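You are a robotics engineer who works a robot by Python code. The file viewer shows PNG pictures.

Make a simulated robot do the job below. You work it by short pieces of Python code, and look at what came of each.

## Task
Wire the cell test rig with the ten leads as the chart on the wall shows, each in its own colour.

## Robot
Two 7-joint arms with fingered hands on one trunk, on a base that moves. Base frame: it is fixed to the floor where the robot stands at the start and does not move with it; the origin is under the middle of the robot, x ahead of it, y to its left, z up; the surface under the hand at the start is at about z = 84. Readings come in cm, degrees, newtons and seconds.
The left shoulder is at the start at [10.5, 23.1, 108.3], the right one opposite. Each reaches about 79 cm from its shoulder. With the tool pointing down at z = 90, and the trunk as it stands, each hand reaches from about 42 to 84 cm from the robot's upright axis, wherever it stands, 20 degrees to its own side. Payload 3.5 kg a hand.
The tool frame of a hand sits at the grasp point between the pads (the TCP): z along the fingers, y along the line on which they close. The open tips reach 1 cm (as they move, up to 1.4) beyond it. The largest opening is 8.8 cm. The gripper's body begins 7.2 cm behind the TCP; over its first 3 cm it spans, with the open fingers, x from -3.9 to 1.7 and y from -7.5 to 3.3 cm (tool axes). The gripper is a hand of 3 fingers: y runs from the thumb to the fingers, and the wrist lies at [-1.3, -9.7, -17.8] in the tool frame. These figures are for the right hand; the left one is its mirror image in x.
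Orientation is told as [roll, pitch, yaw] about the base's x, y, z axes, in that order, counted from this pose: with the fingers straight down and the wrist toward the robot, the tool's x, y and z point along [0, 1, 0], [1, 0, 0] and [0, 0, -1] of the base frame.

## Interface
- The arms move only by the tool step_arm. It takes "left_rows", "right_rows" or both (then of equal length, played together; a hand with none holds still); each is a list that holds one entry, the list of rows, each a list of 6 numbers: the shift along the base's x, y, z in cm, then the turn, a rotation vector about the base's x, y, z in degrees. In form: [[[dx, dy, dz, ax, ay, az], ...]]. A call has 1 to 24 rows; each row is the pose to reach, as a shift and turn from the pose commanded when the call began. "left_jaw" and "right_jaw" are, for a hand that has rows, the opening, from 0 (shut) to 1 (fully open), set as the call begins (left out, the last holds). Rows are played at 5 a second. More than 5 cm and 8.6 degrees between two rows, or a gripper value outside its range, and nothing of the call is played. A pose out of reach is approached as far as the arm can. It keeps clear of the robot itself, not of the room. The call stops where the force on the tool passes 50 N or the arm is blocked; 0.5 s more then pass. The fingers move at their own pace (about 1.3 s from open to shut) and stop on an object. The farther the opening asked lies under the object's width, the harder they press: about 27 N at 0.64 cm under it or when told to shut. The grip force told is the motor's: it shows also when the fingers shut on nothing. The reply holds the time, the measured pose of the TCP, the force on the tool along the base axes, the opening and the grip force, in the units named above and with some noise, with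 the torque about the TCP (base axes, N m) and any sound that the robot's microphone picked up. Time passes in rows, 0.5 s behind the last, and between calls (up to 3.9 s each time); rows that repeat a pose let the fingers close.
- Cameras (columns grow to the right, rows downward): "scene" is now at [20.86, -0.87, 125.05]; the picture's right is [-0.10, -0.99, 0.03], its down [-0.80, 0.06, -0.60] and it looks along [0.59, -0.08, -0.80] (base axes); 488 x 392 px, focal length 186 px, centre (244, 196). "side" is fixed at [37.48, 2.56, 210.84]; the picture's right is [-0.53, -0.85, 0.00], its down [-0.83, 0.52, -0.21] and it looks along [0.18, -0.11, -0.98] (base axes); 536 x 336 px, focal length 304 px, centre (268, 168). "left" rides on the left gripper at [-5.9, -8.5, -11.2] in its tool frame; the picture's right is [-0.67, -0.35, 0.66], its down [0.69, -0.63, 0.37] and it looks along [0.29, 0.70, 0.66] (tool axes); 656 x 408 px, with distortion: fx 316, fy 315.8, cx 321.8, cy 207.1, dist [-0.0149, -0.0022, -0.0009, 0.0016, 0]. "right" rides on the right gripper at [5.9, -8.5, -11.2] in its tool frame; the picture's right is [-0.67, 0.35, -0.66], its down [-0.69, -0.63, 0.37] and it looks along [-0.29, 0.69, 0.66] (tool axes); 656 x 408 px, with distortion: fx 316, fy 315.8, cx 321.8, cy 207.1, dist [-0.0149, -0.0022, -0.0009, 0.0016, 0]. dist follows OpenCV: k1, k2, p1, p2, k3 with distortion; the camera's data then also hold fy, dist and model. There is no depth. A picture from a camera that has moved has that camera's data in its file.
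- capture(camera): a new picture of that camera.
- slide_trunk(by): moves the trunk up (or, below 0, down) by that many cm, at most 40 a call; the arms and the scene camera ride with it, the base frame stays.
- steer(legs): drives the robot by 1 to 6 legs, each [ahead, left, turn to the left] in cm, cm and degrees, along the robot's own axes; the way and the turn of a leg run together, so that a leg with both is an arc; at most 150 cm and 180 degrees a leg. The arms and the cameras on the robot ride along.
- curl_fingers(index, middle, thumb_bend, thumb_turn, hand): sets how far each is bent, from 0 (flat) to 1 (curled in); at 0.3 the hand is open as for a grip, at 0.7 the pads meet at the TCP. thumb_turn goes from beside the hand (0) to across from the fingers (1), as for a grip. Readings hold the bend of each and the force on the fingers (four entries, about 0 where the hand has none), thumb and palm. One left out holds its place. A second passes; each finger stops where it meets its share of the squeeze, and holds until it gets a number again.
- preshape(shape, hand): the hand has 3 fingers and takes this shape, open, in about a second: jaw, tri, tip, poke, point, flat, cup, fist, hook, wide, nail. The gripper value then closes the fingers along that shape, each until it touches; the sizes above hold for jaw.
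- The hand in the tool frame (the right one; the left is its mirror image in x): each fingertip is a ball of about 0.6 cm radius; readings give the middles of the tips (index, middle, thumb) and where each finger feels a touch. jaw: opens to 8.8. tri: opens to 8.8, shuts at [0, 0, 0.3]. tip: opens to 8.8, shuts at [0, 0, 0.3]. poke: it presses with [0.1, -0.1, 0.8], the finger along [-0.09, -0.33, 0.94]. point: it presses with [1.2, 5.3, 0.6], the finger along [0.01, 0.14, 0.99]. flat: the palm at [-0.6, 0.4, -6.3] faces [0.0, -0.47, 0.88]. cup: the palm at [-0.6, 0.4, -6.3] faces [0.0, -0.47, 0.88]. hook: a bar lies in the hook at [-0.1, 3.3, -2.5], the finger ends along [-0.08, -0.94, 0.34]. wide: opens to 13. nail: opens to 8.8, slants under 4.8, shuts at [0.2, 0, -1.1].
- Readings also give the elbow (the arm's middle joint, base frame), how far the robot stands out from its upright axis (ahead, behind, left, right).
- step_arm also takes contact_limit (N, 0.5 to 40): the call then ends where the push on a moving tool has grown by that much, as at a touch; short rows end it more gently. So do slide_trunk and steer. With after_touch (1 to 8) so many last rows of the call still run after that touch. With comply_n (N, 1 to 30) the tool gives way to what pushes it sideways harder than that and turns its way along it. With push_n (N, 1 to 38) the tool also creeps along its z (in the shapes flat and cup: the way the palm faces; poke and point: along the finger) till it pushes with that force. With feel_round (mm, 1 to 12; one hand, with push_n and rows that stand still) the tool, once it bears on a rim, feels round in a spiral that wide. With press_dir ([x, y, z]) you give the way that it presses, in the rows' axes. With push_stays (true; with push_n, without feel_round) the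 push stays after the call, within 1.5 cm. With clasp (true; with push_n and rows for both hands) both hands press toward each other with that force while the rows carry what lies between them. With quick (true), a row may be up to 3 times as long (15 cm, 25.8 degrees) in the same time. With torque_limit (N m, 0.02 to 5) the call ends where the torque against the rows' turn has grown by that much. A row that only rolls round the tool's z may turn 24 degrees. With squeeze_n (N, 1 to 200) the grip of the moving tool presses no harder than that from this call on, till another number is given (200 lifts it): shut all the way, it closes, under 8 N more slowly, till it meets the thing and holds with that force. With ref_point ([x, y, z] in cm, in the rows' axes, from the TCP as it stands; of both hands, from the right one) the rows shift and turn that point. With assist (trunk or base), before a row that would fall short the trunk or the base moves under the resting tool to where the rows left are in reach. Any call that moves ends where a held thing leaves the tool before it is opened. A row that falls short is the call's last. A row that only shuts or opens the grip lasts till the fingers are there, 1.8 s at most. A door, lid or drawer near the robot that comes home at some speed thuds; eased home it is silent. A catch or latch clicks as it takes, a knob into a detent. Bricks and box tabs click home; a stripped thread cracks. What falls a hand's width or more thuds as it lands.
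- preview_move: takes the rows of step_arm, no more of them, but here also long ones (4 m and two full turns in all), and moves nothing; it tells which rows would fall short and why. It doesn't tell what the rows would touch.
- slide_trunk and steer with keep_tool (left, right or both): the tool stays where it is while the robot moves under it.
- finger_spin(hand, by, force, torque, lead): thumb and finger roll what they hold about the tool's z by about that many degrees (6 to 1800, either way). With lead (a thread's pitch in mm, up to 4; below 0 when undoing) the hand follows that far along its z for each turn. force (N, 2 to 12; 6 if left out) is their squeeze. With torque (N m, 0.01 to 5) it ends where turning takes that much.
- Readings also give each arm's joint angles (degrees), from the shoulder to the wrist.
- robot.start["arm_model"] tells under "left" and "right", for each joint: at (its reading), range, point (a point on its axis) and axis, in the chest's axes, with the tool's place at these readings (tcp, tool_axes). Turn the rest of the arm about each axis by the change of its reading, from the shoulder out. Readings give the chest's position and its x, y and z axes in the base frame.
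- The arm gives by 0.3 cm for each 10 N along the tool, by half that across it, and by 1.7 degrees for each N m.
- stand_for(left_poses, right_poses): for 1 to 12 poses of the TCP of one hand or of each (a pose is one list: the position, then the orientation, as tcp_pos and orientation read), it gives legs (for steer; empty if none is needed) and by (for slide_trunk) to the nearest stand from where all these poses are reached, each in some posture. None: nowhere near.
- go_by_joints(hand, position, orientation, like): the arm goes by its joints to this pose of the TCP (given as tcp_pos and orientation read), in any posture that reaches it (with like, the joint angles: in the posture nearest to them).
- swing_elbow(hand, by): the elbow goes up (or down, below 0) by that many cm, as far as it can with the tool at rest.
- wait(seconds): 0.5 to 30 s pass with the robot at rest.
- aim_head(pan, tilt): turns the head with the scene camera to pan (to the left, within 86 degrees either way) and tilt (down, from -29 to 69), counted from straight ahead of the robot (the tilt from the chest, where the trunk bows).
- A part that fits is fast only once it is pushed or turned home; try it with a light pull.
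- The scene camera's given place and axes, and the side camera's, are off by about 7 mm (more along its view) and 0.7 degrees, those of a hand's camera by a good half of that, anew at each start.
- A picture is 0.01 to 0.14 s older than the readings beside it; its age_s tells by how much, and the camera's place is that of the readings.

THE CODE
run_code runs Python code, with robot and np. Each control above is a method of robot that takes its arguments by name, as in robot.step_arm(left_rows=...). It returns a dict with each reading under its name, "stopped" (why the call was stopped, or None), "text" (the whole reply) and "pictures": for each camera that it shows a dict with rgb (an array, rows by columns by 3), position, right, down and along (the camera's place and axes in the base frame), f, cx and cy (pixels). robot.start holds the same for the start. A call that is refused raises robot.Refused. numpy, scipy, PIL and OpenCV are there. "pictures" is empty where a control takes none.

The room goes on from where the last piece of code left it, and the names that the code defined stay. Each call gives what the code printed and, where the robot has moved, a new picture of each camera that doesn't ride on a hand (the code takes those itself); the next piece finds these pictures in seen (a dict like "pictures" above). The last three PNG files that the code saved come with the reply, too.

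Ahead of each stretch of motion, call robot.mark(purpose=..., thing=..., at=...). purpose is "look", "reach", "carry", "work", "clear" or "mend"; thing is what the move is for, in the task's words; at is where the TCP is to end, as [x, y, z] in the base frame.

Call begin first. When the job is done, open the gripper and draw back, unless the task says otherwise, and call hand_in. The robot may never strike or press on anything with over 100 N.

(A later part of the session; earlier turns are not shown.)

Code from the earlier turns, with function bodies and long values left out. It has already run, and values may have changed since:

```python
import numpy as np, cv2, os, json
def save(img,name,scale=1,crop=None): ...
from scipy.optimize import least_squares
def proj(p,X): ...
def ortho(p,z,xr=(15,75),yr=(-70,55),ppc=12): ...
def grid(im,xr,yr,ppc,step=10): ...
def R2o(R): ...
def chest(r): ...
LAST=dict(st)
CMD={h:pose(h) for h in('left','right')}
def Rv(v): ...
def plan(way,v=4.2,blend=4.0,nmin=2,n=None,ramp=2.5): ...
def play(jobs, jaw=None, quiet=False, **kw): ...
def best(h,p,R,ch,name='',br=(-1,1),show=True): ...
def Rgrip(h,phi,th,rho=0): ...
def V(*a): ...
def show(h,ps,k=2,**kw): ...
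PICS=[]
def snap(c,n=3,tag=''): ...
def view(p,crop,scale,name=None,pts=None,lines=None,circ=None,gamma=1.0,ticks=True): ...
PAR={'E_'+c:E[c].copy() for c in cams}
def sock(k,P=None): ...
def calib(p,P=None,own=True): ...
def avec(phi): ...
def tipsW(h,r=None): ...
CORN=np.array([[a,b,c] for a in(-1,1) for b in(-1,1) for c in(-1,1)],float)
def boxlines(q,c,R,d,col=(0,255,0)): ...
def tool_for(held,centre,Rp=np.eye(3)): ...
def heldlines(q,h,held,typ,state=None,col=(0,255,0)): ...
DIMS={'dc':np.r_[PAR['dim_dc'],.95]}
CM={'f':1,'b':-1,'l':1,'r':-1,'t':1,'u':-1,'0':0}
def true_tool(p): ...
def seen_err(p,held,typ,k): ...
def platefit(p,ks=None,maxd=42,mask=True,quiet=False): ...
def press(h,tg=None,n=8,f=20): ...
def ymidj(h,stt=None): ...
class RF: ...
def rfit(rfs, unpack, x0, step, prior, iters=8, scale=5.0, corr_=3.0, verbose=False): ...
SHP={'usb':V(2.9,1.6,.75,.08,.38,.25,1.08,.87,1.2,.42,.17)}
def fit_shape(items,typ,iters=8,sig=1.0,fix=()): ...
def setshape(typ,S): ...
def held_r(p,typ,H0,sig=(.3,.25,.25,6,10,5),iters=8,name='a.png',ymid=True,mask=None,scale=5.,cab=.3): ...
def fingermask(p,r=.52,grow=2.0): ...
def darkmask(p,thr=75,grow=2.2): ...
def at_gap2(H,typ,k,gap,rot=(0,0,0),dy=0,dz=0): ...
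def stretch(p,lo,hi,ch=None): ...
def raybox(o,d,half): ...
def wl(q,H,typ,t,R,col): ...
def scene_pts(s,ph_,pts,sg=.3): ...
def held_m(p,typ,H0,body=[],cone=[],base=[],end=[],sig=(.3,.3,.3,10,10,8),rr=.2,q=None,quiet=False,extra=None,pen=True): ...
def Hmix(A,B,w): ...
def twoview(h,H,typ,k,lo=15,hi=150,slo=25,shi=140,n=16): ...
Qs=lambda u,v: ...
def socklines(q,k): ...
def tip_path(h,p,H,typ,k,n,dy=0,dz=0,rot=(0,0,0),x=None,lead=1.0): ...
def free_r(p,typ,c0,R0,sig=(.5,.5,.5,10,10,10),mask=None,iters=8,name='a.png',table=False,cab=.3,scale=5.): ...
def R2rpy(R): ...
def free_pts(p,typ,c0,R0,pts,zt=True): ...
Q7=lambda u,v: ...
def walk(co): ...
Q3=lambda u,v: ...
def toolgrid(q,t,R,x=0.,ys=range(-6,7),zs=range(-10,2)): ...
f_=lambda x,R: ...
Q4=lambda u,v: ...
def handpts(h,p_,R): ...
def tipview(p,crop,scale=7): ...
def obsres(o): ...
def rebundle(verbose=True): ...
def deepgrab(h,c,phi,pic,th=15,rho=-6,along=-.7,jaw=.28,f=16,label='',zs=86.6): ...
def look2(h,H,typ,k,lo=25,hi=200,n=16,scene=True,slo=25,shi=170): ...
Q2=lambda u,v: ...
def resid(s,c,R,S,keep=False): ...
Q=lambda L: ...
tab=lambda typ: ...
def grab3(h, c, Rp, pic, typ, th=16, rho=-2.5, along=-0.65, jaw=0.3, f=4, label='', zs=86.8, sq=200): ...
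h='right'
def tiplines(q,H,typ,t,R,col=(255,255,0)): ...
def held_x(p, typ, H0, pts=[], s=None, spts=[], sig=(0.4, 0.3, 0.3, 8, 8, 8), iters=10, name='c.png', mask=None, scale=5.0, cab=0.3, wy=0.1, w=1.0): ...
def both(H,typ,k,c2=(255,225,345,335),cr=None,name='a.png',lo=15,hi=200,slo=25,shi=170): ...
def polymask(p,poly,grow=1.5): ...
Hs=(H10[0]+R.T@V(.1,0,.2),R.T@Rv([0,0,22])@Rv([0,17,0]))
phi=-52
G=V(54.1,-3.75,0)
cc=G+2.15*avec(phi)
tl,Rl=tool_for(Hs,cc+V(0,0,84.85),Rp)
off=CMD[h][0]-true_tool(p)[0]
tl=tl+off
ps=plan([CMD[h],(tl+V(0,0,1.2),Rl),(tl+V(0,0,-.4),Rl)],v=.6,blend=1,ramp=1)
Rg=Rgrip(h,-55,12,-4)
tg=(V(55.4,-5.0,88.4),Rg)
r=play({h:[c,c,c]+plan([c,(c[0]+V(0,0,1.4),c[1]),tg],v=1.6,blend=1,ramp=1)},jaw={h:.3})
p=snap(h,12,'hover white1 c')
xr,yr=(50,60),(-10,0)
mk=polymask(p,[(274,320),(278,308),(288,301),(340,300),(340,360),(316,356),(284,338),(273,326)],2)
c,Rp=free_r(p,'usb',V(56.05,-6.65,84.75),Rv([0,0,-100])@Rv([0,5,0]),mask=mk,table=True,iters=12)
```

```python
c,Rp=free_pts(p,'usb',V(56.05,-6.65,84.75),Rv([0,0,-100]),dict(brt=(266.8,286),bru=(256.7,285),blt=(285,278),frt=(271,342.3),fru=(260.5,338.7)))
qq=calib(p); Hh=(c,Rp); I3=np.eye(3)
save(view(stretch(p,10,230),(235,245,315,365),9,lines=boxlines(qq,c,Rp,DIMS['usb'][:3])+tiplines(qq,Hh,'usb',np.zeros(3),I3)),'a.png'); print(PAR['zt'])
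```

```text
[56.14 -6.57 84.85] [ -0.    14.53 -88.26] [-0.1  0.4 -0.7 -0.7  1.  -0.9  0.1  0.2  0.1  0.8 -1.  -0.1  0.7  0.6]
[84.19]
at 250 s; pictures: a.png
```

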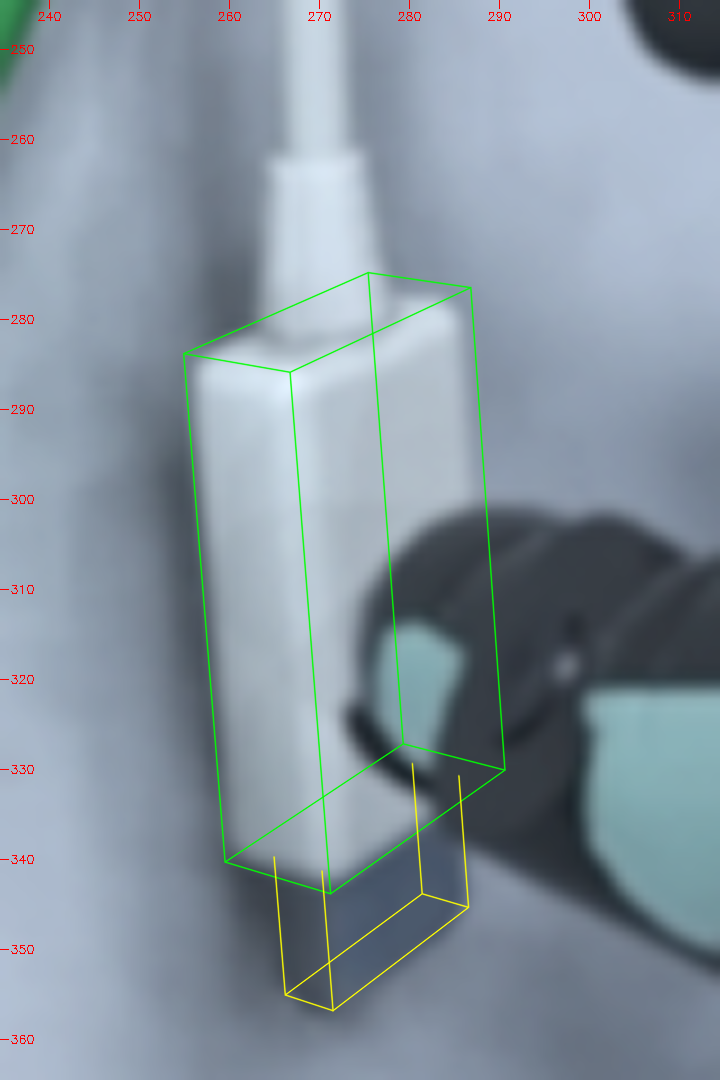

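```python
def lowest(c,R,typ):
    S=SHP[typ]; P=np.r_[CORN*(S[:3]/2-.035),[[S[0]/2+S[7]-.08,a*S[8]/2,b*S[9]/2] for a in(1,-1) for b in(1,-1)]]; return (c+P@R.T)[:,2].min()
def free_pts2(p,typ,c0,R0,pts,sr=(10,20,20)):
    q=calib(p); d=DIMS[typ][:3]-.08; mk=lambda x:(c0+x[:3],R0@Rv(x[3:]))
    def res(x):
        c,R=mk(x); r=[(proj(q,c+R@(V(*[CM[k] for k in n])*d/2 if isinstance(n,str) else V(*n)))[0]-uv)/.7 for n,uv in pts.items()]
        return np.r_[np.concatenate(r),(lowest(c,R,typ)-PAR['zt'][0])/.05,x[3:]/np.array(sr)]
    s_=least_squares(res,np.zeros(6)); c,R=mk(s_.x); print(c,R2rpy(R),s_.fun.round(1),'+-',np.sqrt(np.diag(np.linalg.inv(s_.jac.T@s_.jac)))); return c,R
c,Rp=free_pts2(p,'usb',c,Rp,{'brt':(266.8,286),'bru':(256.7,285),'blt':(285,278),'frt':(271,342.3),'fru':(260.5,338.7),(-2.53,0,0):(269.8,263.3)})
def airgrab(h,c,Rp,pic,typ,th=15.5,rho=-1,along=-.65,dz=-.05,jaw=.3,label='',zs=87.0,sq=200):
    # grip a plug whose rear is raised, at its mid-height, without touching the table
    phi,pit=R2rpy(Rp)[2],R2rpy(Rp)[1]; off=CMD[h][0]-true_tool(pic)[0]; R=Rgrip(h,phi,th-pit,rho)
    g=c+Rp@V(along,0,dz)-R@V(0,-.08,.32)+off; print('goal',g)
    robot.mark(purpose='reach',thing=label,at=[round(float(x),1) for x in g])
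    ps=plan([CMD[h],(V(g[0],g[1],zs),R),(g,R)],blend=1.2,v=2.2,ramp=2)
    r=play({h:ps},jaw={h:jaw},quiet=True); print('tips z',tipsW(h)[:,2],r[h+'_wrist_force'])
    c_=CMD[h]; r=play({h:[c_]*3},jaw={h:0},squeeze_n=sq)
    p=snap(h,12,'closed '+label)
    try: platefit(p,quiet=True)
    except Exception as e: print('no plates')
    t,R=true_tool(p); H=(R.T@(c-t),R.T@Rp); print('tips in plug',((np.array(LAST[h+'_fingertips'])-H[0])@H[1]).round(2).tolist()); return p,H
p,H0=airgrab(h,c,Rp,p,'usb',label='white lead: far plug, new grip')
Hw=held_x(p,'usb',H0,mask=darkmask(p,70,2),sig=(.3,.25,.25,8,8,6))
```

```text
[56.16 -6.59 84.84] [  0.    14.01 -88.5 ] [-0.2  0.8 -0.8 -0.2  1.1 -0.4  0.4  0.9  0.4  1.7 -0.1 -3.2 -1.5  0.  -0.  -0. ] +- [0.07 0.03 0.07 2.12 1.43 1.39]
goal [56.04 -5.71 85.45]
tips z [84.99 84.99 84.92] [-0.6, -0.6, 1.0]
right tcp [56.08, -5.88, 85.31] [-1.6, -1.0, 1.5] F [0.8, 0.4, 0.1] M [0.0, 0.02, 0.03] w 0.84 g 26.6 ff [16.4, 8.6, 0.1, 0.0, 25.0, 0.0]
   q [92.0, 73.5, -83.3, 117.5, 72.1, -74.2, 97.3] elbow [30.91, -30.43, 110.51] tips [[0.62, 1.03, 0.28], [-0.87, 1.14, 0.35], [-0.09, -1.23, 0.25]]
   stopped: None | clock: 253.5 | right joints allow a turn about the tool's z of: [60.0, -140.0]
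tips in plug [[-1.27, 1.02, -0.08], [0.18, 1.13, 0.26], [-0.59, -1.24, 0.1]]
change [ 0.01 -0.02  0.    1.79  1.64  5.25] +- [0.02 0.02 0.02 0.54 0.65 0.5 ] rms 4.6 obs []
  tips in plug [[-1.18, 1.15, -0.15], [0.26, 1.14, 0.23], [-0.72, -1.16, 0.12]] touch [[-1.27, 0.91, -0.2], [0.21, 0.68, 0.27], [-0.8, -0.7, 0.08]]
at 254 s; pictures: scene, side, c.png
```

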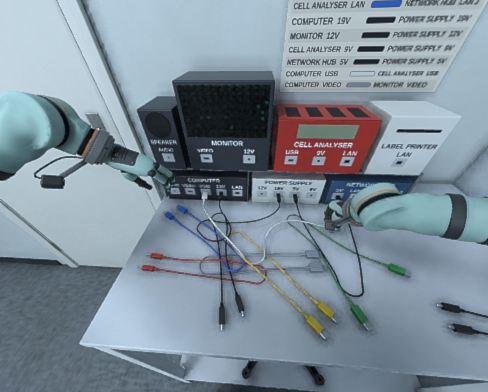

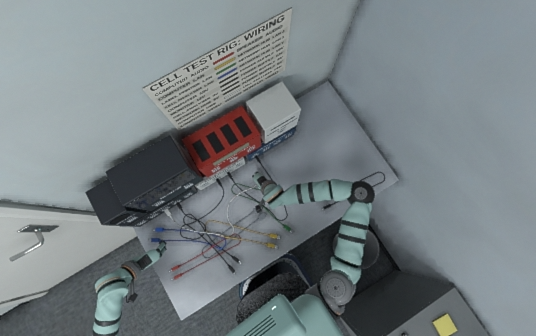

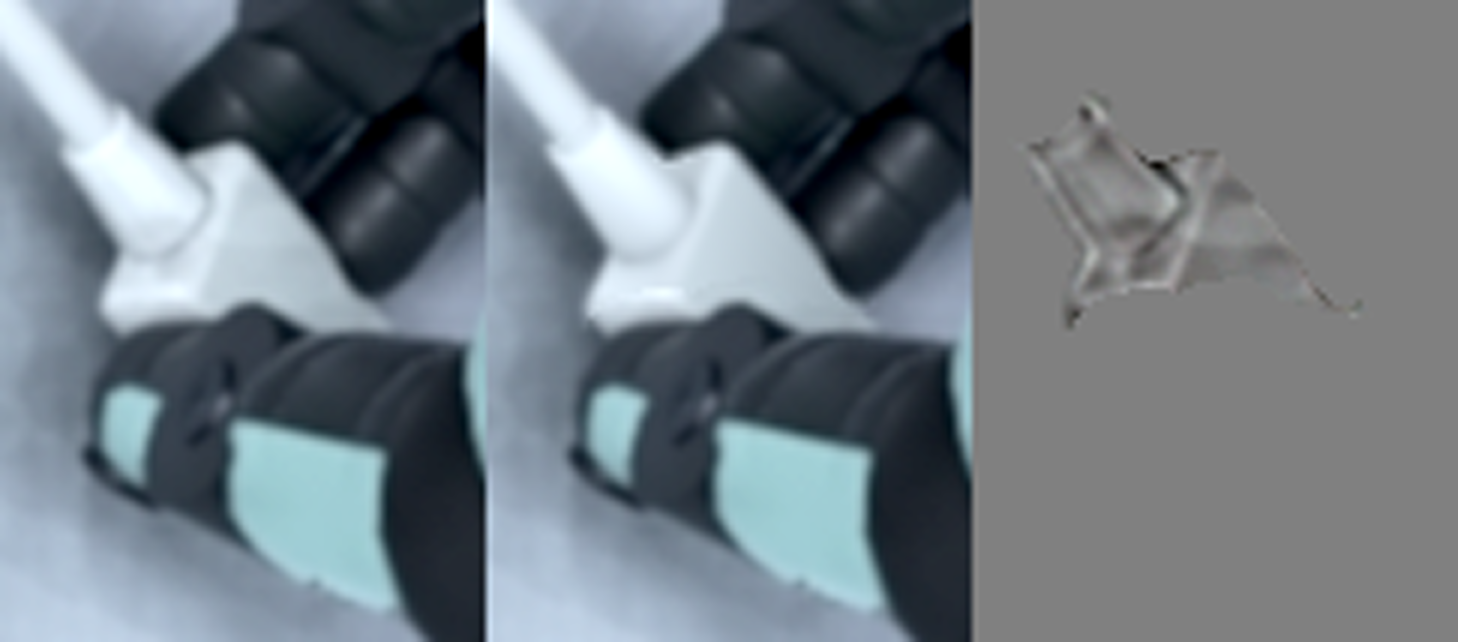

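```python
tg=at_gap2(Hw,'usb','anU',.7); print(tg[0],R2o(tg[1])); c=CMD[h]
mid=(tg[0]+V(-4.5,-2.5,-2),Rv([0,0,-12])@tg[1])
ps=plan([c,(c[0]+V(0,0,3),c[1]),mid,(tg[0]+V(-1.5,0,0),tg[1]),tg],v=3.6,blend=2.5)
show(h,ps,k=3)
robot.mark(purpose='carry',thing='white lead: plug to ANALYSER USB',at=[round(float(x),1) for x in tg[0]])
r=play({h:ps})
p,s=look2(h,Hw,'usb','anU')
Hw2=held_x(p,'usb',Hw,mask=darkmask(p,70,2),sig=(.15,.1,.1,4,4,3)); print(seen_err(p,Hw2,'usb','anU')); both(Hw2,'usb','anU')
```

```text
[ 62.47   6.29 100.85] [-17.36   0.65  84.98]
[56.  -5.7 86.2] [ 88.  73. -77. 117.  74. -77.  95.] 0.0 el [ 31. -31. 109.] wr [ 46.  -7. 104.]
[56.4 -3.8 90.5] [ 87.  73. -68. 116.  81. -77.  77.] 0.0 el [ 31. -31. 109.] wr [ 46.  -6. 108.]
[56.9 -1.2 93.4] [ 88.  71. -63. 113.  87. -72.  51.] 0.0 el [ 32. -30. 109.] wr [ 47.  -6. 111.]
[57.5  1.4 96.3] [ 89.  67. -58. 107.  99. -71.  24.] 0.0 el [ 33. -29. 109.] wr [ 49.  -5. 114.]
[58.5  4.2 99.2] [ 90.  60. -51.  98. 112. -79.   0.] 0.0 el [ 35. -26. 108.] wr [ 52.  -4. 117.]
[ 62.5   6.3 100.8] [ 89.  46. -40.  80. 117. -93. -14.] 0.0 el [ 38. -20. 106.] wr [ 58.  -3. 118.]
16 rows; max step 2.5 6.89 6.86
right tcp [62.65, 6.04, 100.63] [-17.3, 0.6, 85.1] F [0.2, 0.5, -0.9] M [0.02, 0.01, 0.0] w 0.81 g 27.4 ff [17.9, 9.7, 0.0, 0.1, 27.5, 0.1]
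   q [103.2, 56.5, -66.8, 82.3, 128.0, -72.4, -23.0] elbow [36.92, -22.52, 112.84] tips [[0.62, 1.03, 0.28], [-1.03, 1.12, 0.34], [0.01, -1.24, 0.19]]
   stopped: None | clock: 257.0 | right joints allow a turn about the tool's z of: [170.0, -70.0]
true-reading [-0.08  0.05  0.01] rot [-0.11  0.    0.01] {'monV': (20, 0.36), 'mon12': (7, 0.19), 'anU': (4, 0.81), 'cU': (17, 0.34), 'c19': (17, 0.38), 'cL': (20, 0.36), 'p12': (18, 0.11), 'p19': (17, 0.1), 'p5': (18, 0.17), 'p9': (1, 0.02), 'h2': (2, 1.07)}
scene crop (280, 152, 306, 178)
crop (265, 230, 340, 335) err (array([-0.6 , -0.2 , -0.21]), array([0.01, 0.03, 0.01]))
change [-0.04  0.01  0.07 -3.13 -1.8  -2.56] +- [0.03 0.03 0.03 1.13 0.87 0.72] rms 8.1 obs []
  tips in plug [[-1.2, 1.1, -0.11], [0.41, 1.1, 0.27], [-0.73, -1.2, 0.04]] touch [[-1.22, 0.85, -0.11], [0.35, 0.89, 0.27], [-0.76, -0.71, 0.06]]
(array([-0.64, -0.29, -0.06]), array([-3.12, -1.77, -2.54]))
at 257 s; pictures: scene, side, b.png, c.png, a.png
```

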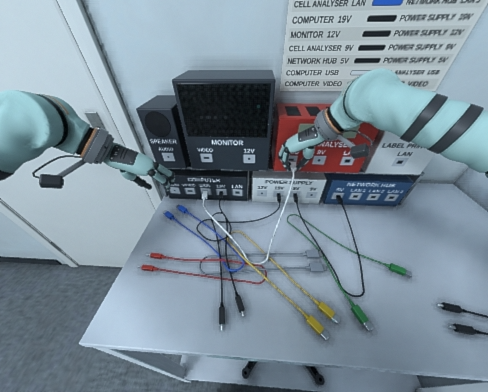

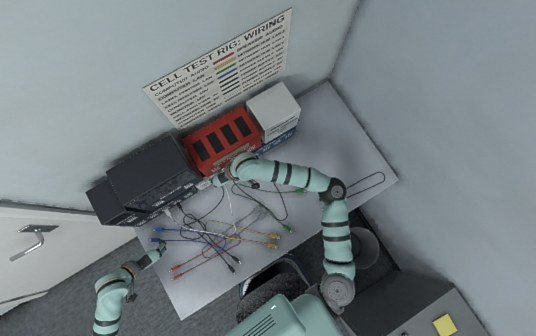

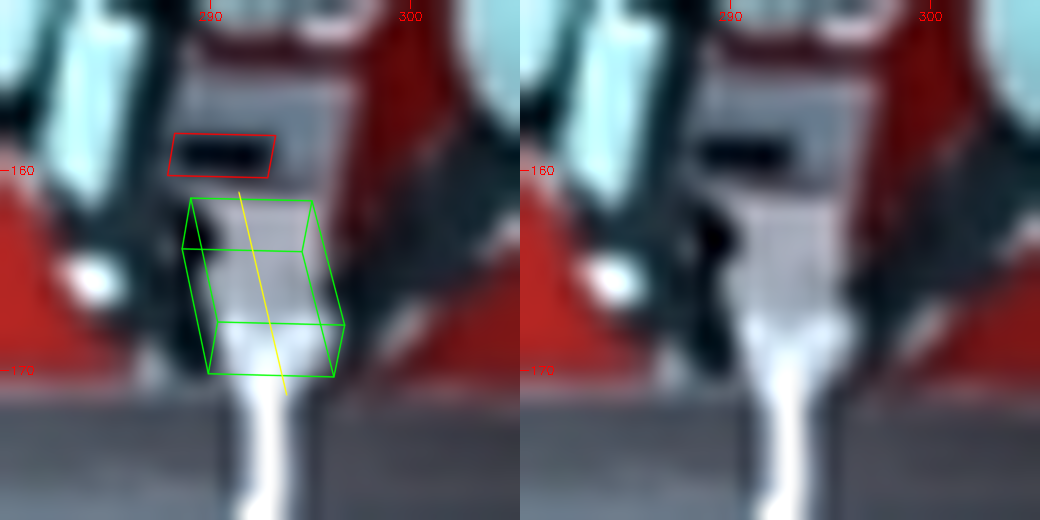

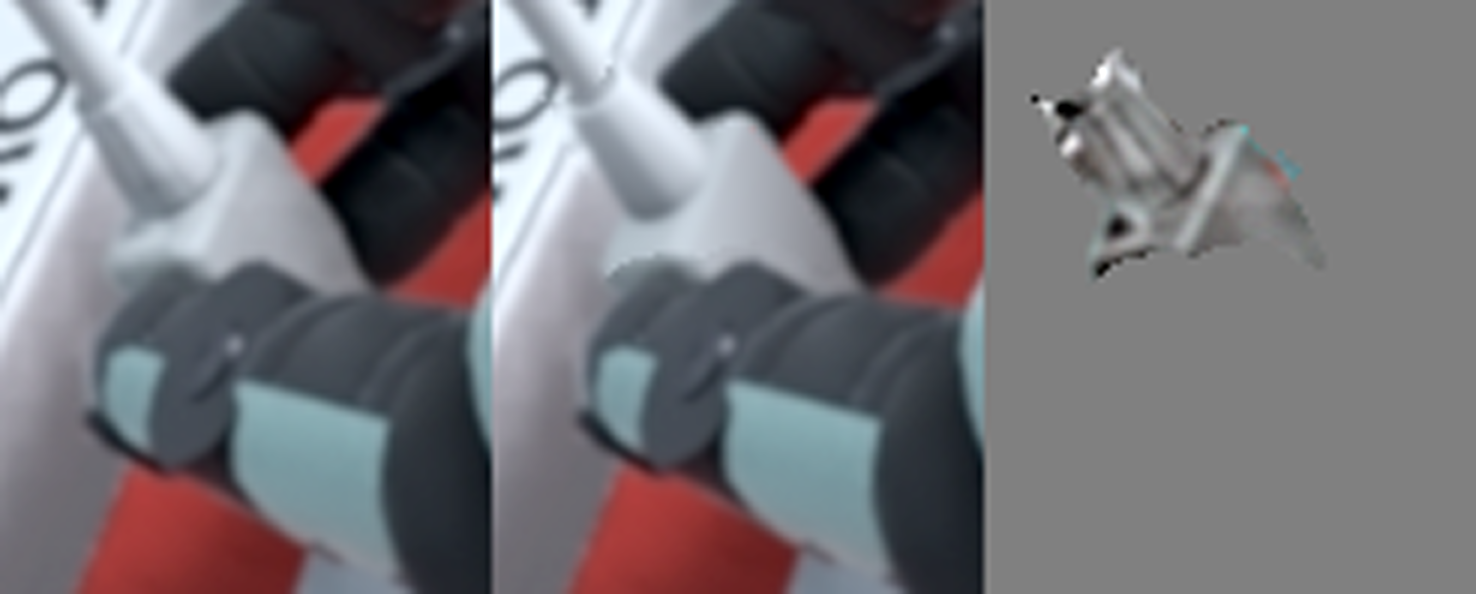

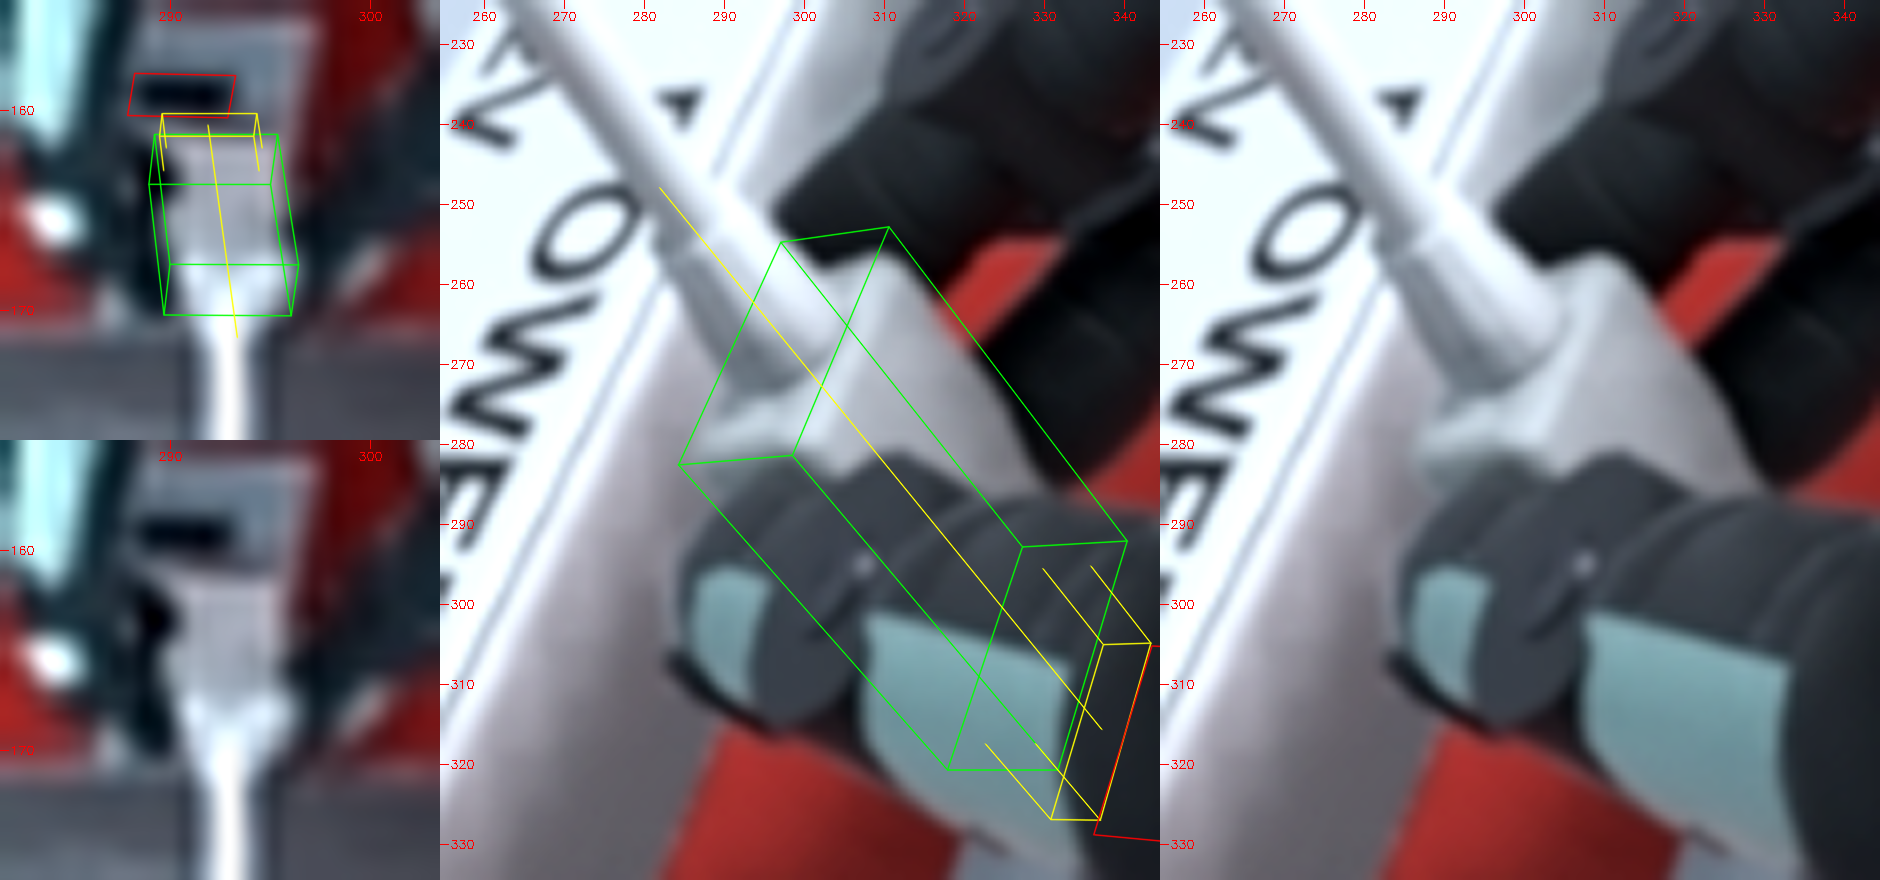

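```python
def Hfrom(p,typ,k,err,rot):
    t,R=true_tool(p); Rp=Rv(rot); d=DIMS[typ]; c=sock(k)+V(*err)-Rp[:,0]*(d[0]/2+d[3]); return R.T@(c-t),R.T@Rp
Hw=Hfrom(p,'usb','anU',(-.62,-.28,-.18),(-1,-.3,-2.5))
def feed2(h,p,H,typ,k,lim=3.5,over=.6,dy=0,dz=0,gap=.25,step=.17,yaw=0,pitch=0,keep_roll=False):
    t,R=true_tool(p); d=DIMS[typ]; Rp=Rv([0,pitch,yaw])
    if keep_roll:
        Rn=R@H[1]; a=Rn[:,0]; w=np.cross(a,Rp[:,0]); n=np.linalg.norm(w); Rp=(Rv(w/n*np.degrees(np.arcsin(n))) if n>1e-6 else np.eye(3))@Rn
    t2,R2=tool_for(H,sock(k)+V(-gap,dy,dz)-Rp[:,0]*(d[0]/2+d[3]),Rp); a=(CMD[h][0]+(t2-t),R2@R.T@CMD[h][1])
    ps=plan([CMD[h],a],nmin=2,v=1.2,ramp=1)+[(a[0]+V(x,0,0),a[1]) for x in np.arange(step,gap+over+.01,step)]
    return play({h:ps},contact_limit=lim)
robot.mark(purpose='work',thing='white lead: press plug into ANALYSER USB',at=[64.1,6.2,100.8])
r=feed2(h,p,Hw,'usb','anU',dy=-.02,yaw=1.5,lim=4)
p,s=look2(h,Hw,'usb','anU')
```

```text
right tcp [63.2, 6.09, 100.87] [-17.0, -0.3, 88.9] F [-1.9, 0.1, -0.8] M [0.03, -0.01, 0.01] w 0.81 g 26.7 ff [17.9, 9.2, 0.0, 0.1, 27.1, 0.0]
   q [102.2, 54.7, -64.8, 77.7, 132.2, -75.5, -29.1] elbow [37.09, -22.13, 112.34] tips [[0.62, 1.03, 0.28], [-1.03, 1.12, 0.34], [-0.03, -1.14, 0.11]]
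   stopped: stopped in row 6 (right hand): the force on the tool changed by as much as was asked; the commanded pose now lies on the row's line, as far along as the tool got | clock: 259.2 | right joints allow a turn about the tool's z of: [180.0, -70.0] | stopped in row 6 (right hand): the force on the tool changed by as much as was asked; the commanded pose now lies on the row's line, as far along as the tool got
true-reading [-0.05  0.04  0.04] rot [ 0.01 -0.07 -0.11] {'monV': (20, 0.29), 'mon12': (3, 0.45), 'anU': (5, 0.14), 'cU': (18, 0.38), 'c19': (16, 0.36), 'cL': (20, 0.3), 'p12': (17, 0.08), 'p19': (16, 0.09), 'p5': (18, 0.18), 'p9': (1, 0.04), 'h1': (2, 0.65)}
scene crop (279, 150, 305, 176)
crop (265, 230, 340, 335) err (array([-0.04, -0.02,  0.08]), array([-0.14, -0.06,  1.48]))
at 259 s; pictures: scene, side, b.png, a.png
```

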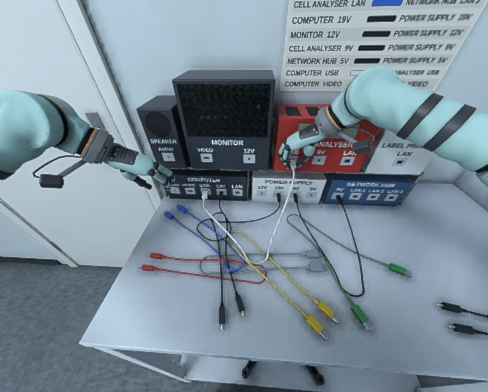

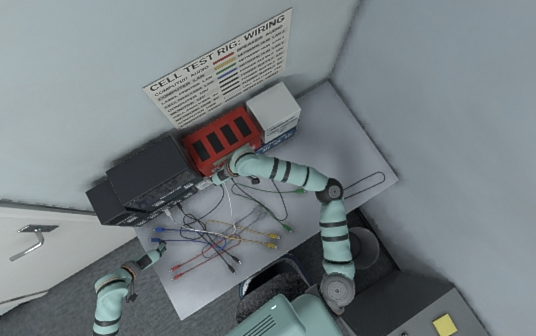

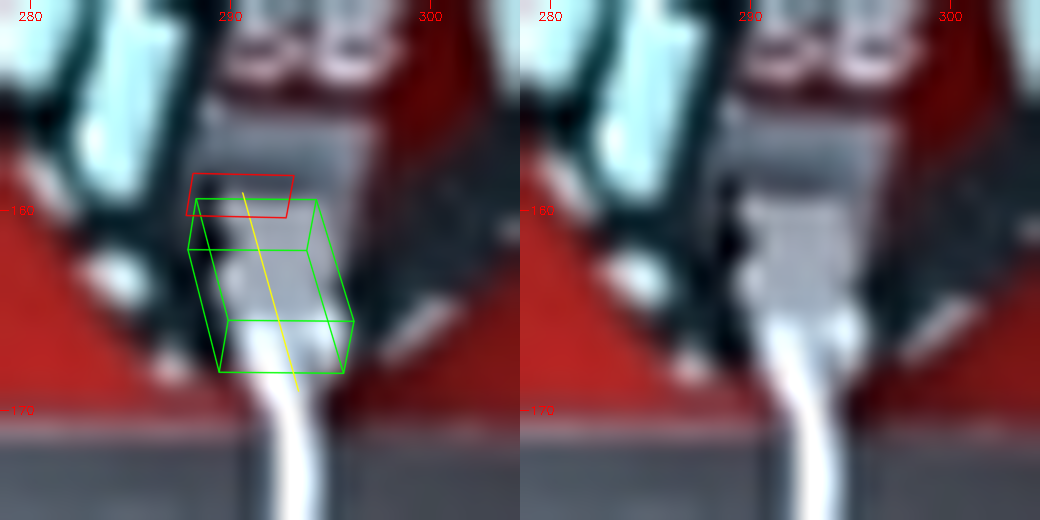

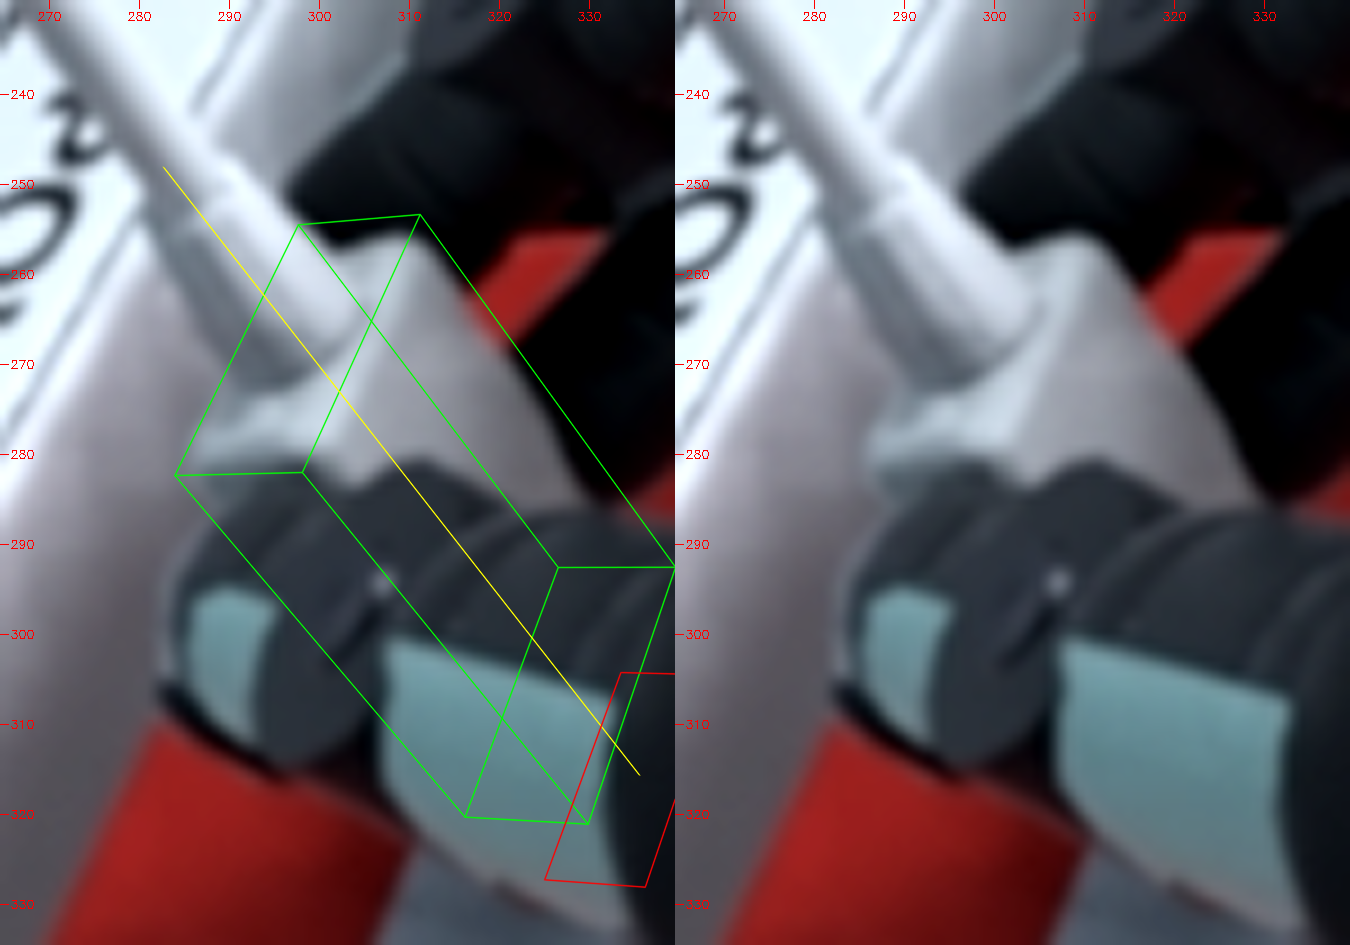

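```python
c=CMD[h]; r=press(h,(c[0]+V(0,-.06,-.14),c[1]),n=5,f=13); print(r.get('right_mean force'))
p,s=look2(h,Hw,'usb','anU')
H_=held_x(p,'usb',Hw,mask=darkmask(p,70,2),sig=(.3,.1,.1,4,4,3)); print(seen_err(p,H_,'usb','anU'))
```

```text
right tcp [63.37, 6.17, 100.76] [-17.0, -0.3, 89.0] F [-8.4, 0.6, -0.7] M [0.05, 0.03, -0.01] w 0.82 g 27.3 ff [17.6, 9.5, 0.1, 0.0, 26.6, 0.1]
   q [102.1, 54.2, -64.7, 76.5, 132.4, -75.8, -29.6] elbow [37.31, -21.87, 112.08] tips [[0.62, 1.03, 0.28], [-0.84, 1.09, 0.28], [0.23, -1.13, 0.16]]
   stopped: None | clock: 260.3 | right joints allow a turn about the tool's z of: [180.0, -60.0]
went 0.17
[-7.39, 0.47, 0.03]
true-reading [-0.05 -0.03  0.14] rot [-0.06 -0.1  -0.08] {'monV': (20, 0.31), 'mon12': (6, 0.33), 'anU': (5, 0.3), 'cU': (18, 0.37), 'c19': (16, 0.38), 'cL': (20, 0.28), 'p12': (17, 0.07), 'p19': (17, 0.11), 'p5': (18, 0.15), 'p9': (1, 0.05)}
scene crop (279, 149, 305, 175)
crop (265, 230, 340, 335) err (array([ 0.13, -0.01,  0.06]), array([-0.18, -0.04,  1.51]))
change [-0.17 -0.02 -0.03 -5.82  0.83 -1.55] +- [0.04 0.04 0.04 0.97 0.77 0.73] rms 12.3 obs []
  tips in plug [[-1.07, 1.08, -0.01], [0.32, 1.07, 0.44], [-0.77, -1.09, -0.01]] touch [[-1.01, 0.82, -0.1], [0.31, 0.77, 0.35], [-0.7, -0.74, -0.05]]
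(array([-0.04, -0.1 ,  0.01]), array([-6.01,  0.71, -0.04]))
at 260 s; pictures: scene, side, b.png, a.png, c.png
```

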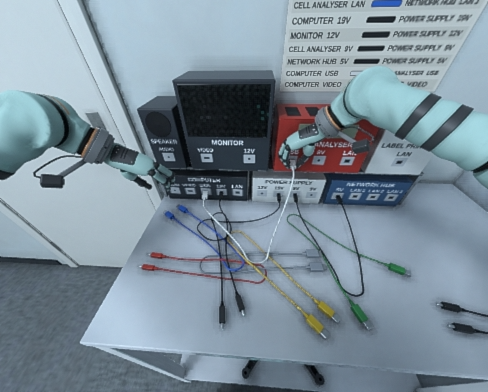

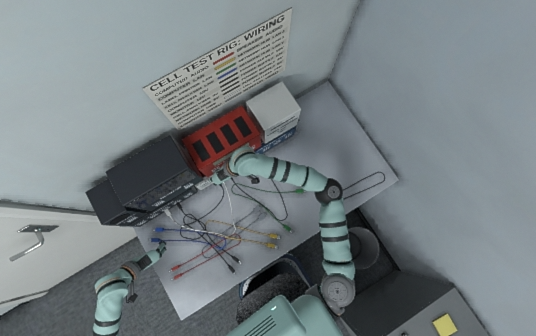

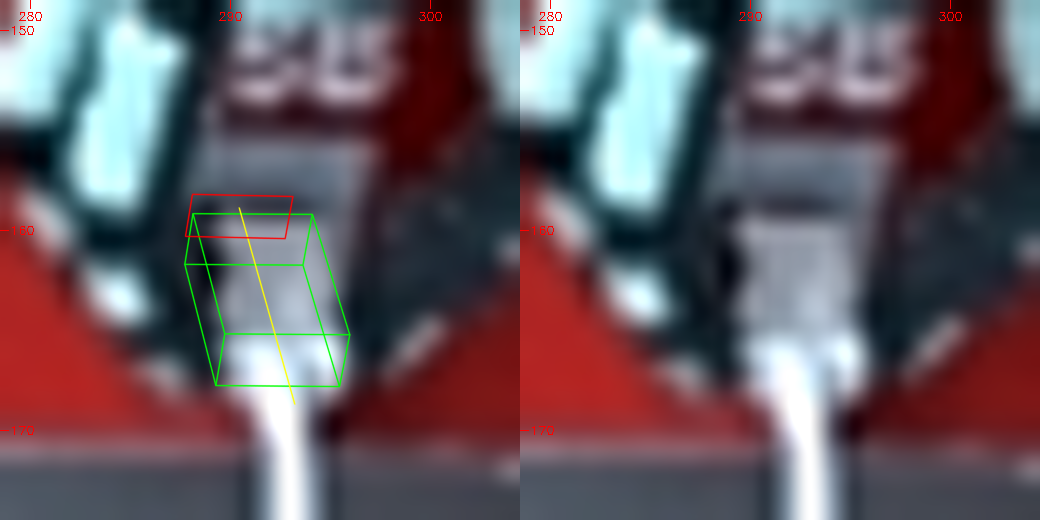

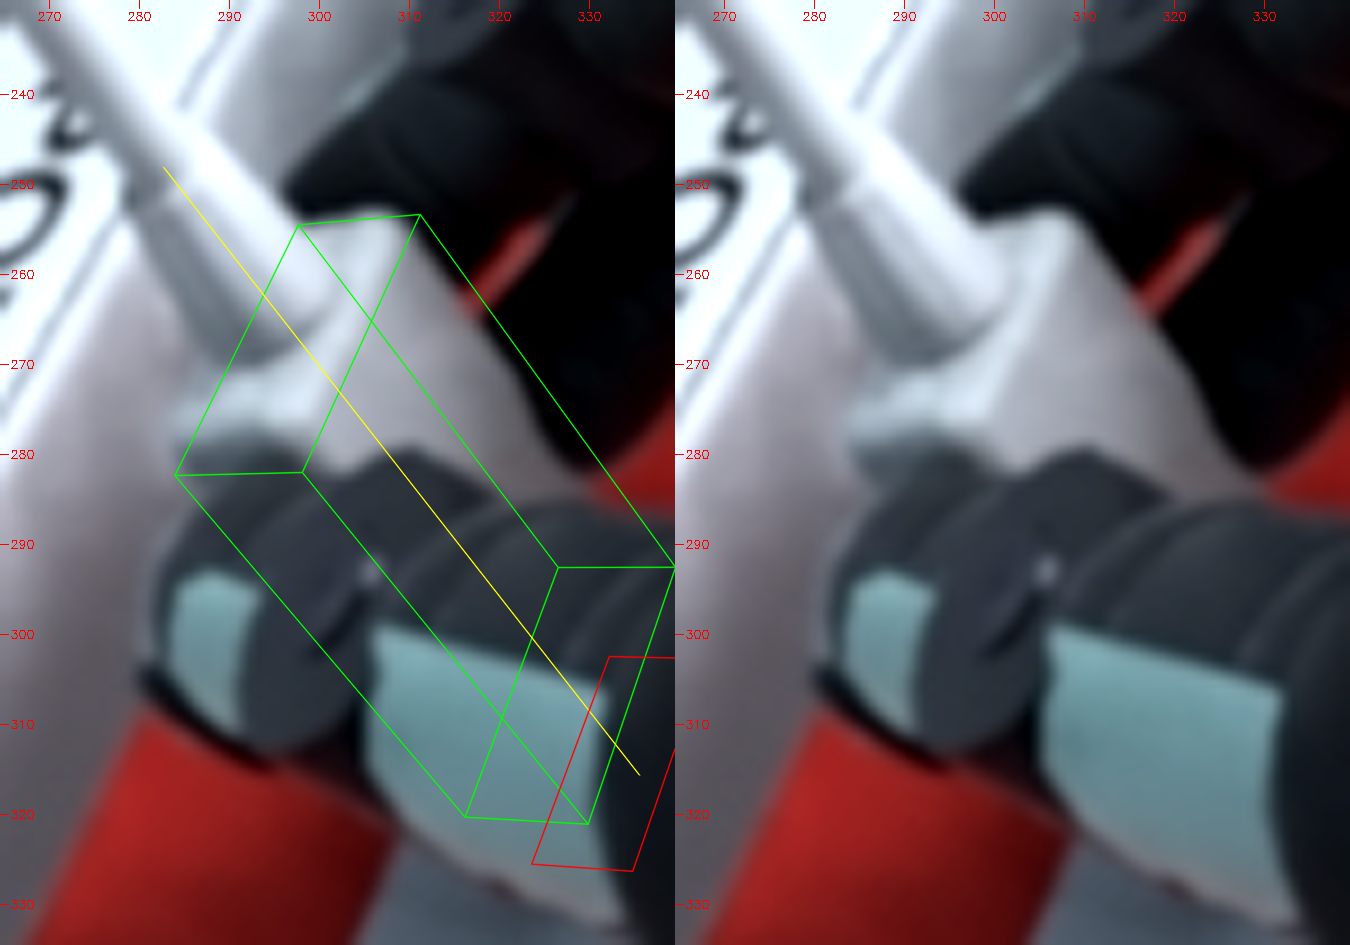

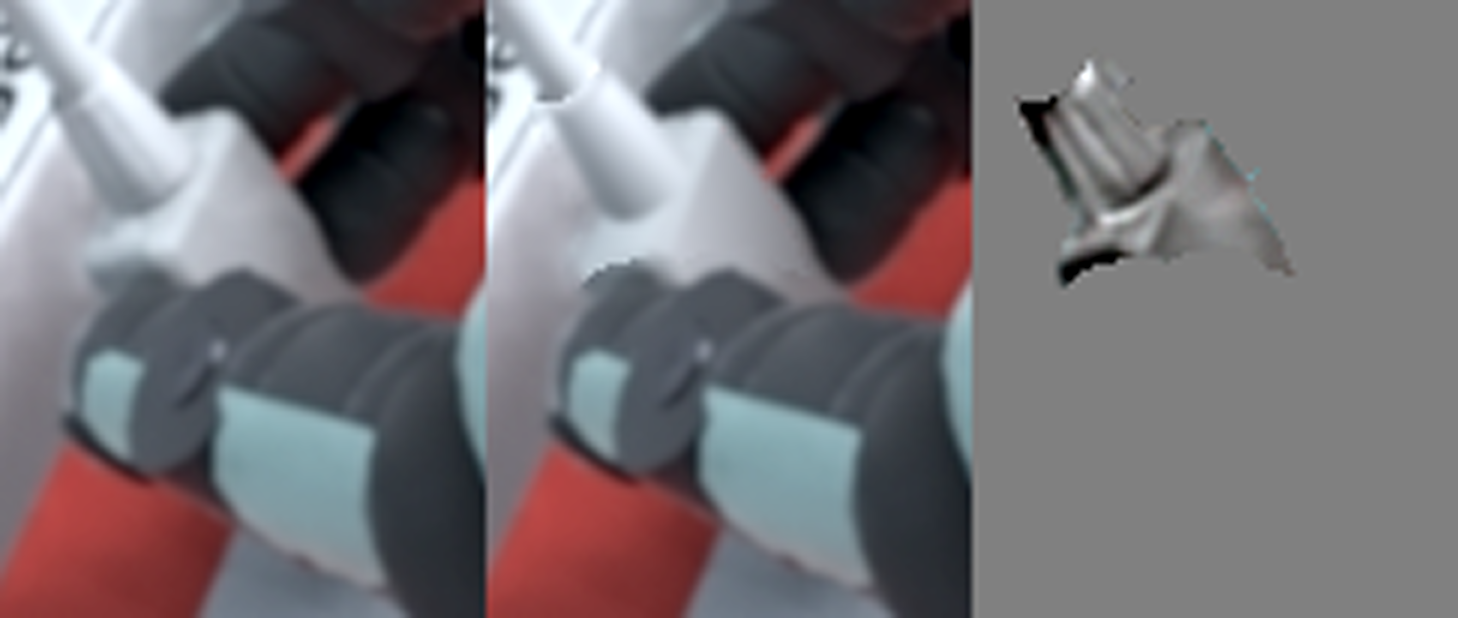

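```python
print([(q['id'],q['cam'],q['tag'],q['state']['clock']) for q in PICS[-24:] if q['cam']=='scene'])
sel=[q for q in PICS[-32:] if q['cam']=='scene' and q['tag']=='near anU']
ims=[]
for q_ in sel:
    qs=calib(q_); cr=(283,153,301,172); Hc=(sock('anU')-V(2.34,0,0),np.eye(3))
    ims.append(np.vstack([view(stretch(q_,60,170),cr,12,lines=boxlines(qs,Hc[0],Hc[1],DIMS['usb'][:3])+socklines(qs,'anU')),view(stretch(q_,60,170),cr,12)]))
    print(q_['state']['clock'],proj(qs,sock('anU'))[0],proj(qs,sock('anU')+V(-1.2,-.78,.37))[0])
    print(q_['rgb'][160:163,286:300].mean(2).round().astype(int))
save(np.hstack(ims),'a.png')
```

```text
[(125, 'scene', 'near anU', 225.8), (127, 'scene', 'near anU', 227.0), (129, 'scene', 'near anU', 228.0), (131, 'scene', 'near anU', 229.2), (133, 'scene', 'near anU', 230.3), (135, 'scene', 'after curl', 230.3), (137, 'scene', 'skewed', 239.2), (139, 'scene', '', 242.7), (144, 'scene', 'near anU', 257.0), (146, 'scene', 'near anU', 259.2), (148, 'scene', 'near anU', 260.3)]
219.1 [290.52 159.34] [294.22 160.53]
[[159 101  50  66  58  52  51  63  96 101  96  58  47  51]
 [119  72  52  86  93  84  86  83  91  95  82  51  48  54]
 [ 73  42  45  69 110 113 108 106 106  99  77  48  47  45]]
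220.9 [290.61 159.34] [294.31 160.52]
[[ 49  64  63  99  99  93  95  89  89  81  78  50  45  42]
 [ 51  64  41  85 116 113 116 117 107  82  72  50  44  41]
 [ 49  52  17  48 111 117 118 120 113  84  68  49  43  43]]
223.2 [291.05 159.52] [294.74 160.69]
[[ 16  27  71 107 112 111 106  92  56  53  51  51  51  51]
 [ 28  75 120 115 112 114 110  92  58  58  51  50  50  49]
 [ 51 119 124 120 116 113 103  62  49  55  50  48  48  51]]
224.8 [290.99 159.54] [294.68 160.71]
[[ 59  48  46  45  69 109 107 103 104  85  76  62  43  41]
 [127  75  44  48  66 114 118 117 114  93  79  52  42  50]
 [154 100  48  57  94 117 120 119 116 102  65  42  41  46]]
225.8 [290.62 159.44] [294.31 160.61]
[[ 46  58  47  45  73  85  84  82  85  85  86  53  40  46]
 [ 48  43  41  54  87 101 101  99  95  84  76  49  44  45]
 [103  78  47  53  92 100 102 103 100  87  71  48  42  51]]
227.0 [290.59 159.41] [294.28 160.59]
[[ 47  54  53  86 108  96  90  83  85  76  74  47  45  48]
 [ 49  47  49  58 112 112 109 109  96  81  69  47  46  47]
 [ 94  48  48  70 110 112 112 112 100  72  55  46  57  47]]
228.0 [290.49 159.35] [294.19 160.53]
[[138 138 104  58  54  39  38  66  92  91  83  51  44  47]
 [ 64  64  52  46  57  84  81  78  78  89  73  47  45  46]
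 [ 42  40  42  49  52 107 105 101  99  90  62  42  43  43]]
229.2 [290.46 159.34] [294.16 160.52]
[[104 107  58  41  52  52  50  69  99 100  88  55  40  44]
 [ 67  67  43  58 111 115 114  93  90  88  63  45  47  42]
 [ 54  43  49  87 116 117 116 103  80  52  42  44  48  42]]
230.3 [290.43 159.35] [294.12 160.53]
[[ 83  86  83  51  46  41  46  76 102 100  64  32  33  40]
 [ 45  44  49  52  73  81  85  90  98  92  49  30  36  44]
 [ 73  64  47  52  79  82  85  82  90  62  33  33  37  48]]
257.0 [290.57 159.28] [294.27 160.47]
[[ 53  55  71  55  53  48  45  63  85  88  89  55  45  46]
 [ 52  54  63  82  92  85  79  78  79  88  86  51  45  43]
 [ 52  52  45  48  92 124 121 121 122 120  82  47  50  42]]
259.2 [290.49 159.28] [294.19 160.46]
[[ 46  48  63  55 116 117 113 115 118  98  83  50  46  47]
 [ 46  48  54  37  84 116 118 119 120 104  75  51  45  46]
 [ 46  42  47  27  76 120 122 121 124 112  68  44  43  45]]
260.3 [290.45 159.33] [294.13 160.5 ]
[[ 37  46  45  61 109 112 110 111 109  92  75  47  58  52]
 [ 45  47  44  41  90 110 112 114 118  96  68  46  49  51]
 [ 48  42  49  30  78 109 113 117 124 103  60  45  51  52]]
at 260 s; pictures: none, as the robot has not moved
```

```python
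for q_ in sel:
    qs=calib(q_); print(q_['state']['clock'],proj(qs,sock('anU')+V(-.87,-.1,.36))[0].round(2),proj(qs,sock('anU')+V(0,0,.28))[0].round(2),q_['rgb'][156:164,291:293].mean((1,2)).round().astype(int))
```

```text
219.1 [291.48 159.86] [290.67 158.44] [106 110  98  42  52  85 110 108]
220.9 [291.58 159.86] [290.77 158.45] [ 97  96  82  52  94 114 117 118]
223.2 [292.02 160.03] [291.21 158.63] [ 66  65  57  54 109 112 108  88]
224.8 [291.96 160.04] [291.15 158.64] [ 94  94  87  58 108 116 119 121]
225.8 [291.59 159.95] [290.78 158.54] [ 77  88  79  53  84 101 101 103]
227.0 [291.56 159.92] [290.75 158.52] [ 95  96  87  55  93 110 112 113]
228.0 [291.46 159.87] [290.65 158.45] [ 72  83  80  32  39  82 106 101]
229.2 [291.43 159.85] [290.62 158.44] [ 90  95  81  28  51 114 116 116]
230.3 [291.39 159.86] [290.58 158.45] [84 96 89 38 43 83 84 96]
257.0 [291.54 159.8 ] [290.72 158.38] [ 93  96  78  34  46  82 123 117]
259.2 [291.46 159.8 ] [290.65 158.38] [ 96  92  74  75 115 117 121 122]
260.3 [291.41 159.83] [290.6  158.43] [ 93  89  73  63 111 111 111 112]
at 260 s; pictures: none, as the robot has not moved
```

```python
c=CMD[h]; a=c[0]+V(-.6,0,0); b=a+V(0,.25,.02)
ps=[(a+V(0,.08,0),c[1]),(b,c[1])]; r=play({h:ps},quiet=True); print(r['right_tcp_pos'],r['right_wrist_force'])
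c=CMD[h]; r=play({h:[(c[0]+V(x,0,0),c[1]) for x in np.arange(.17,.9,.17)]},contact_limit=4)
p,s=look2(h,Hw,'usb','anU'); qs=calib(s)
print(proj(qs,sock('anU')+V(-1.2,-.78,.37))[0].round(2),s['rgb'][160:163,290:298].mean(2).round().astype(int))
print(proj(qs,sock('anU')+V(-.87,-.1,.36))[0].round(2),s['rgb'][156:164,291:293].mean((1,2)).round().astype(int))
```

```text
[63.02, 6.29, 100.78] [0.5, 0.3, 0.4]
right tcp [63.21, 6.41, 100.81] [-17.0, -0.3, 89.2] F [-2.1, -1.0, -0.3] M [-0.03, -0.02, 0.02] w 0.85 g 26.2 ff [17.5, 9.3, 0.1, 0.0, 26.2, 0.1]
   q [102.1, 54.5, -64.6, 77.9, 131.8, -75.4, -28.7] elbow [37.41, -21.75, 112.3] tips [[0.37, 0.98, 0.28], [-0.9, 1.04, 0.31], [-0.11, -1.21, 0.21]]
   stopped: stopped in row 3 (right hand): the force on the tool changed by as much as was asked; the commanded pose now lies on the row's line, as far along as the tool got | clock: 262.4 | right joints allow a turn about the tool's z of: [180.0, -70.0] | stopped in row 3 (right hand): the force on the tool changed by as much as was asked; the commanded pose now lies on the row's line, as far along as the tool got
true-reading [-0.13 -0.04  0.02] rot [-0.25 -0.06  0.  ] {'monV': (20, 0.3), 'mon12': (1, 0.43), 'anU': (6, 0.15), 'cU': (18, 0.31), 'c19': (17, 0.46), 'cL': (20, 0.31), 'p12': (18, 0.09), 'p19': (17, 0.18), 'p5': (18, 0.18), 'h1': (3, 0.05)}
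scene crop (278, 150, 304, 176)
crop (265, 230, 340, 335) err (array([-0.11,  0.22, -0.01]), array([-0.2 , -0.07,  1.5 ]))
[294.2  160.44] [[117 118 119 110  83  83  80  52]
 [118 122 122 122  93  80  74  50]
 [117 123 124 127 104  80  59  47]]
[291.47 159.77] [ 89  83  66  69 119 122 123 123]
at 262 s; pictures: scene, side, b.png, a.png
```

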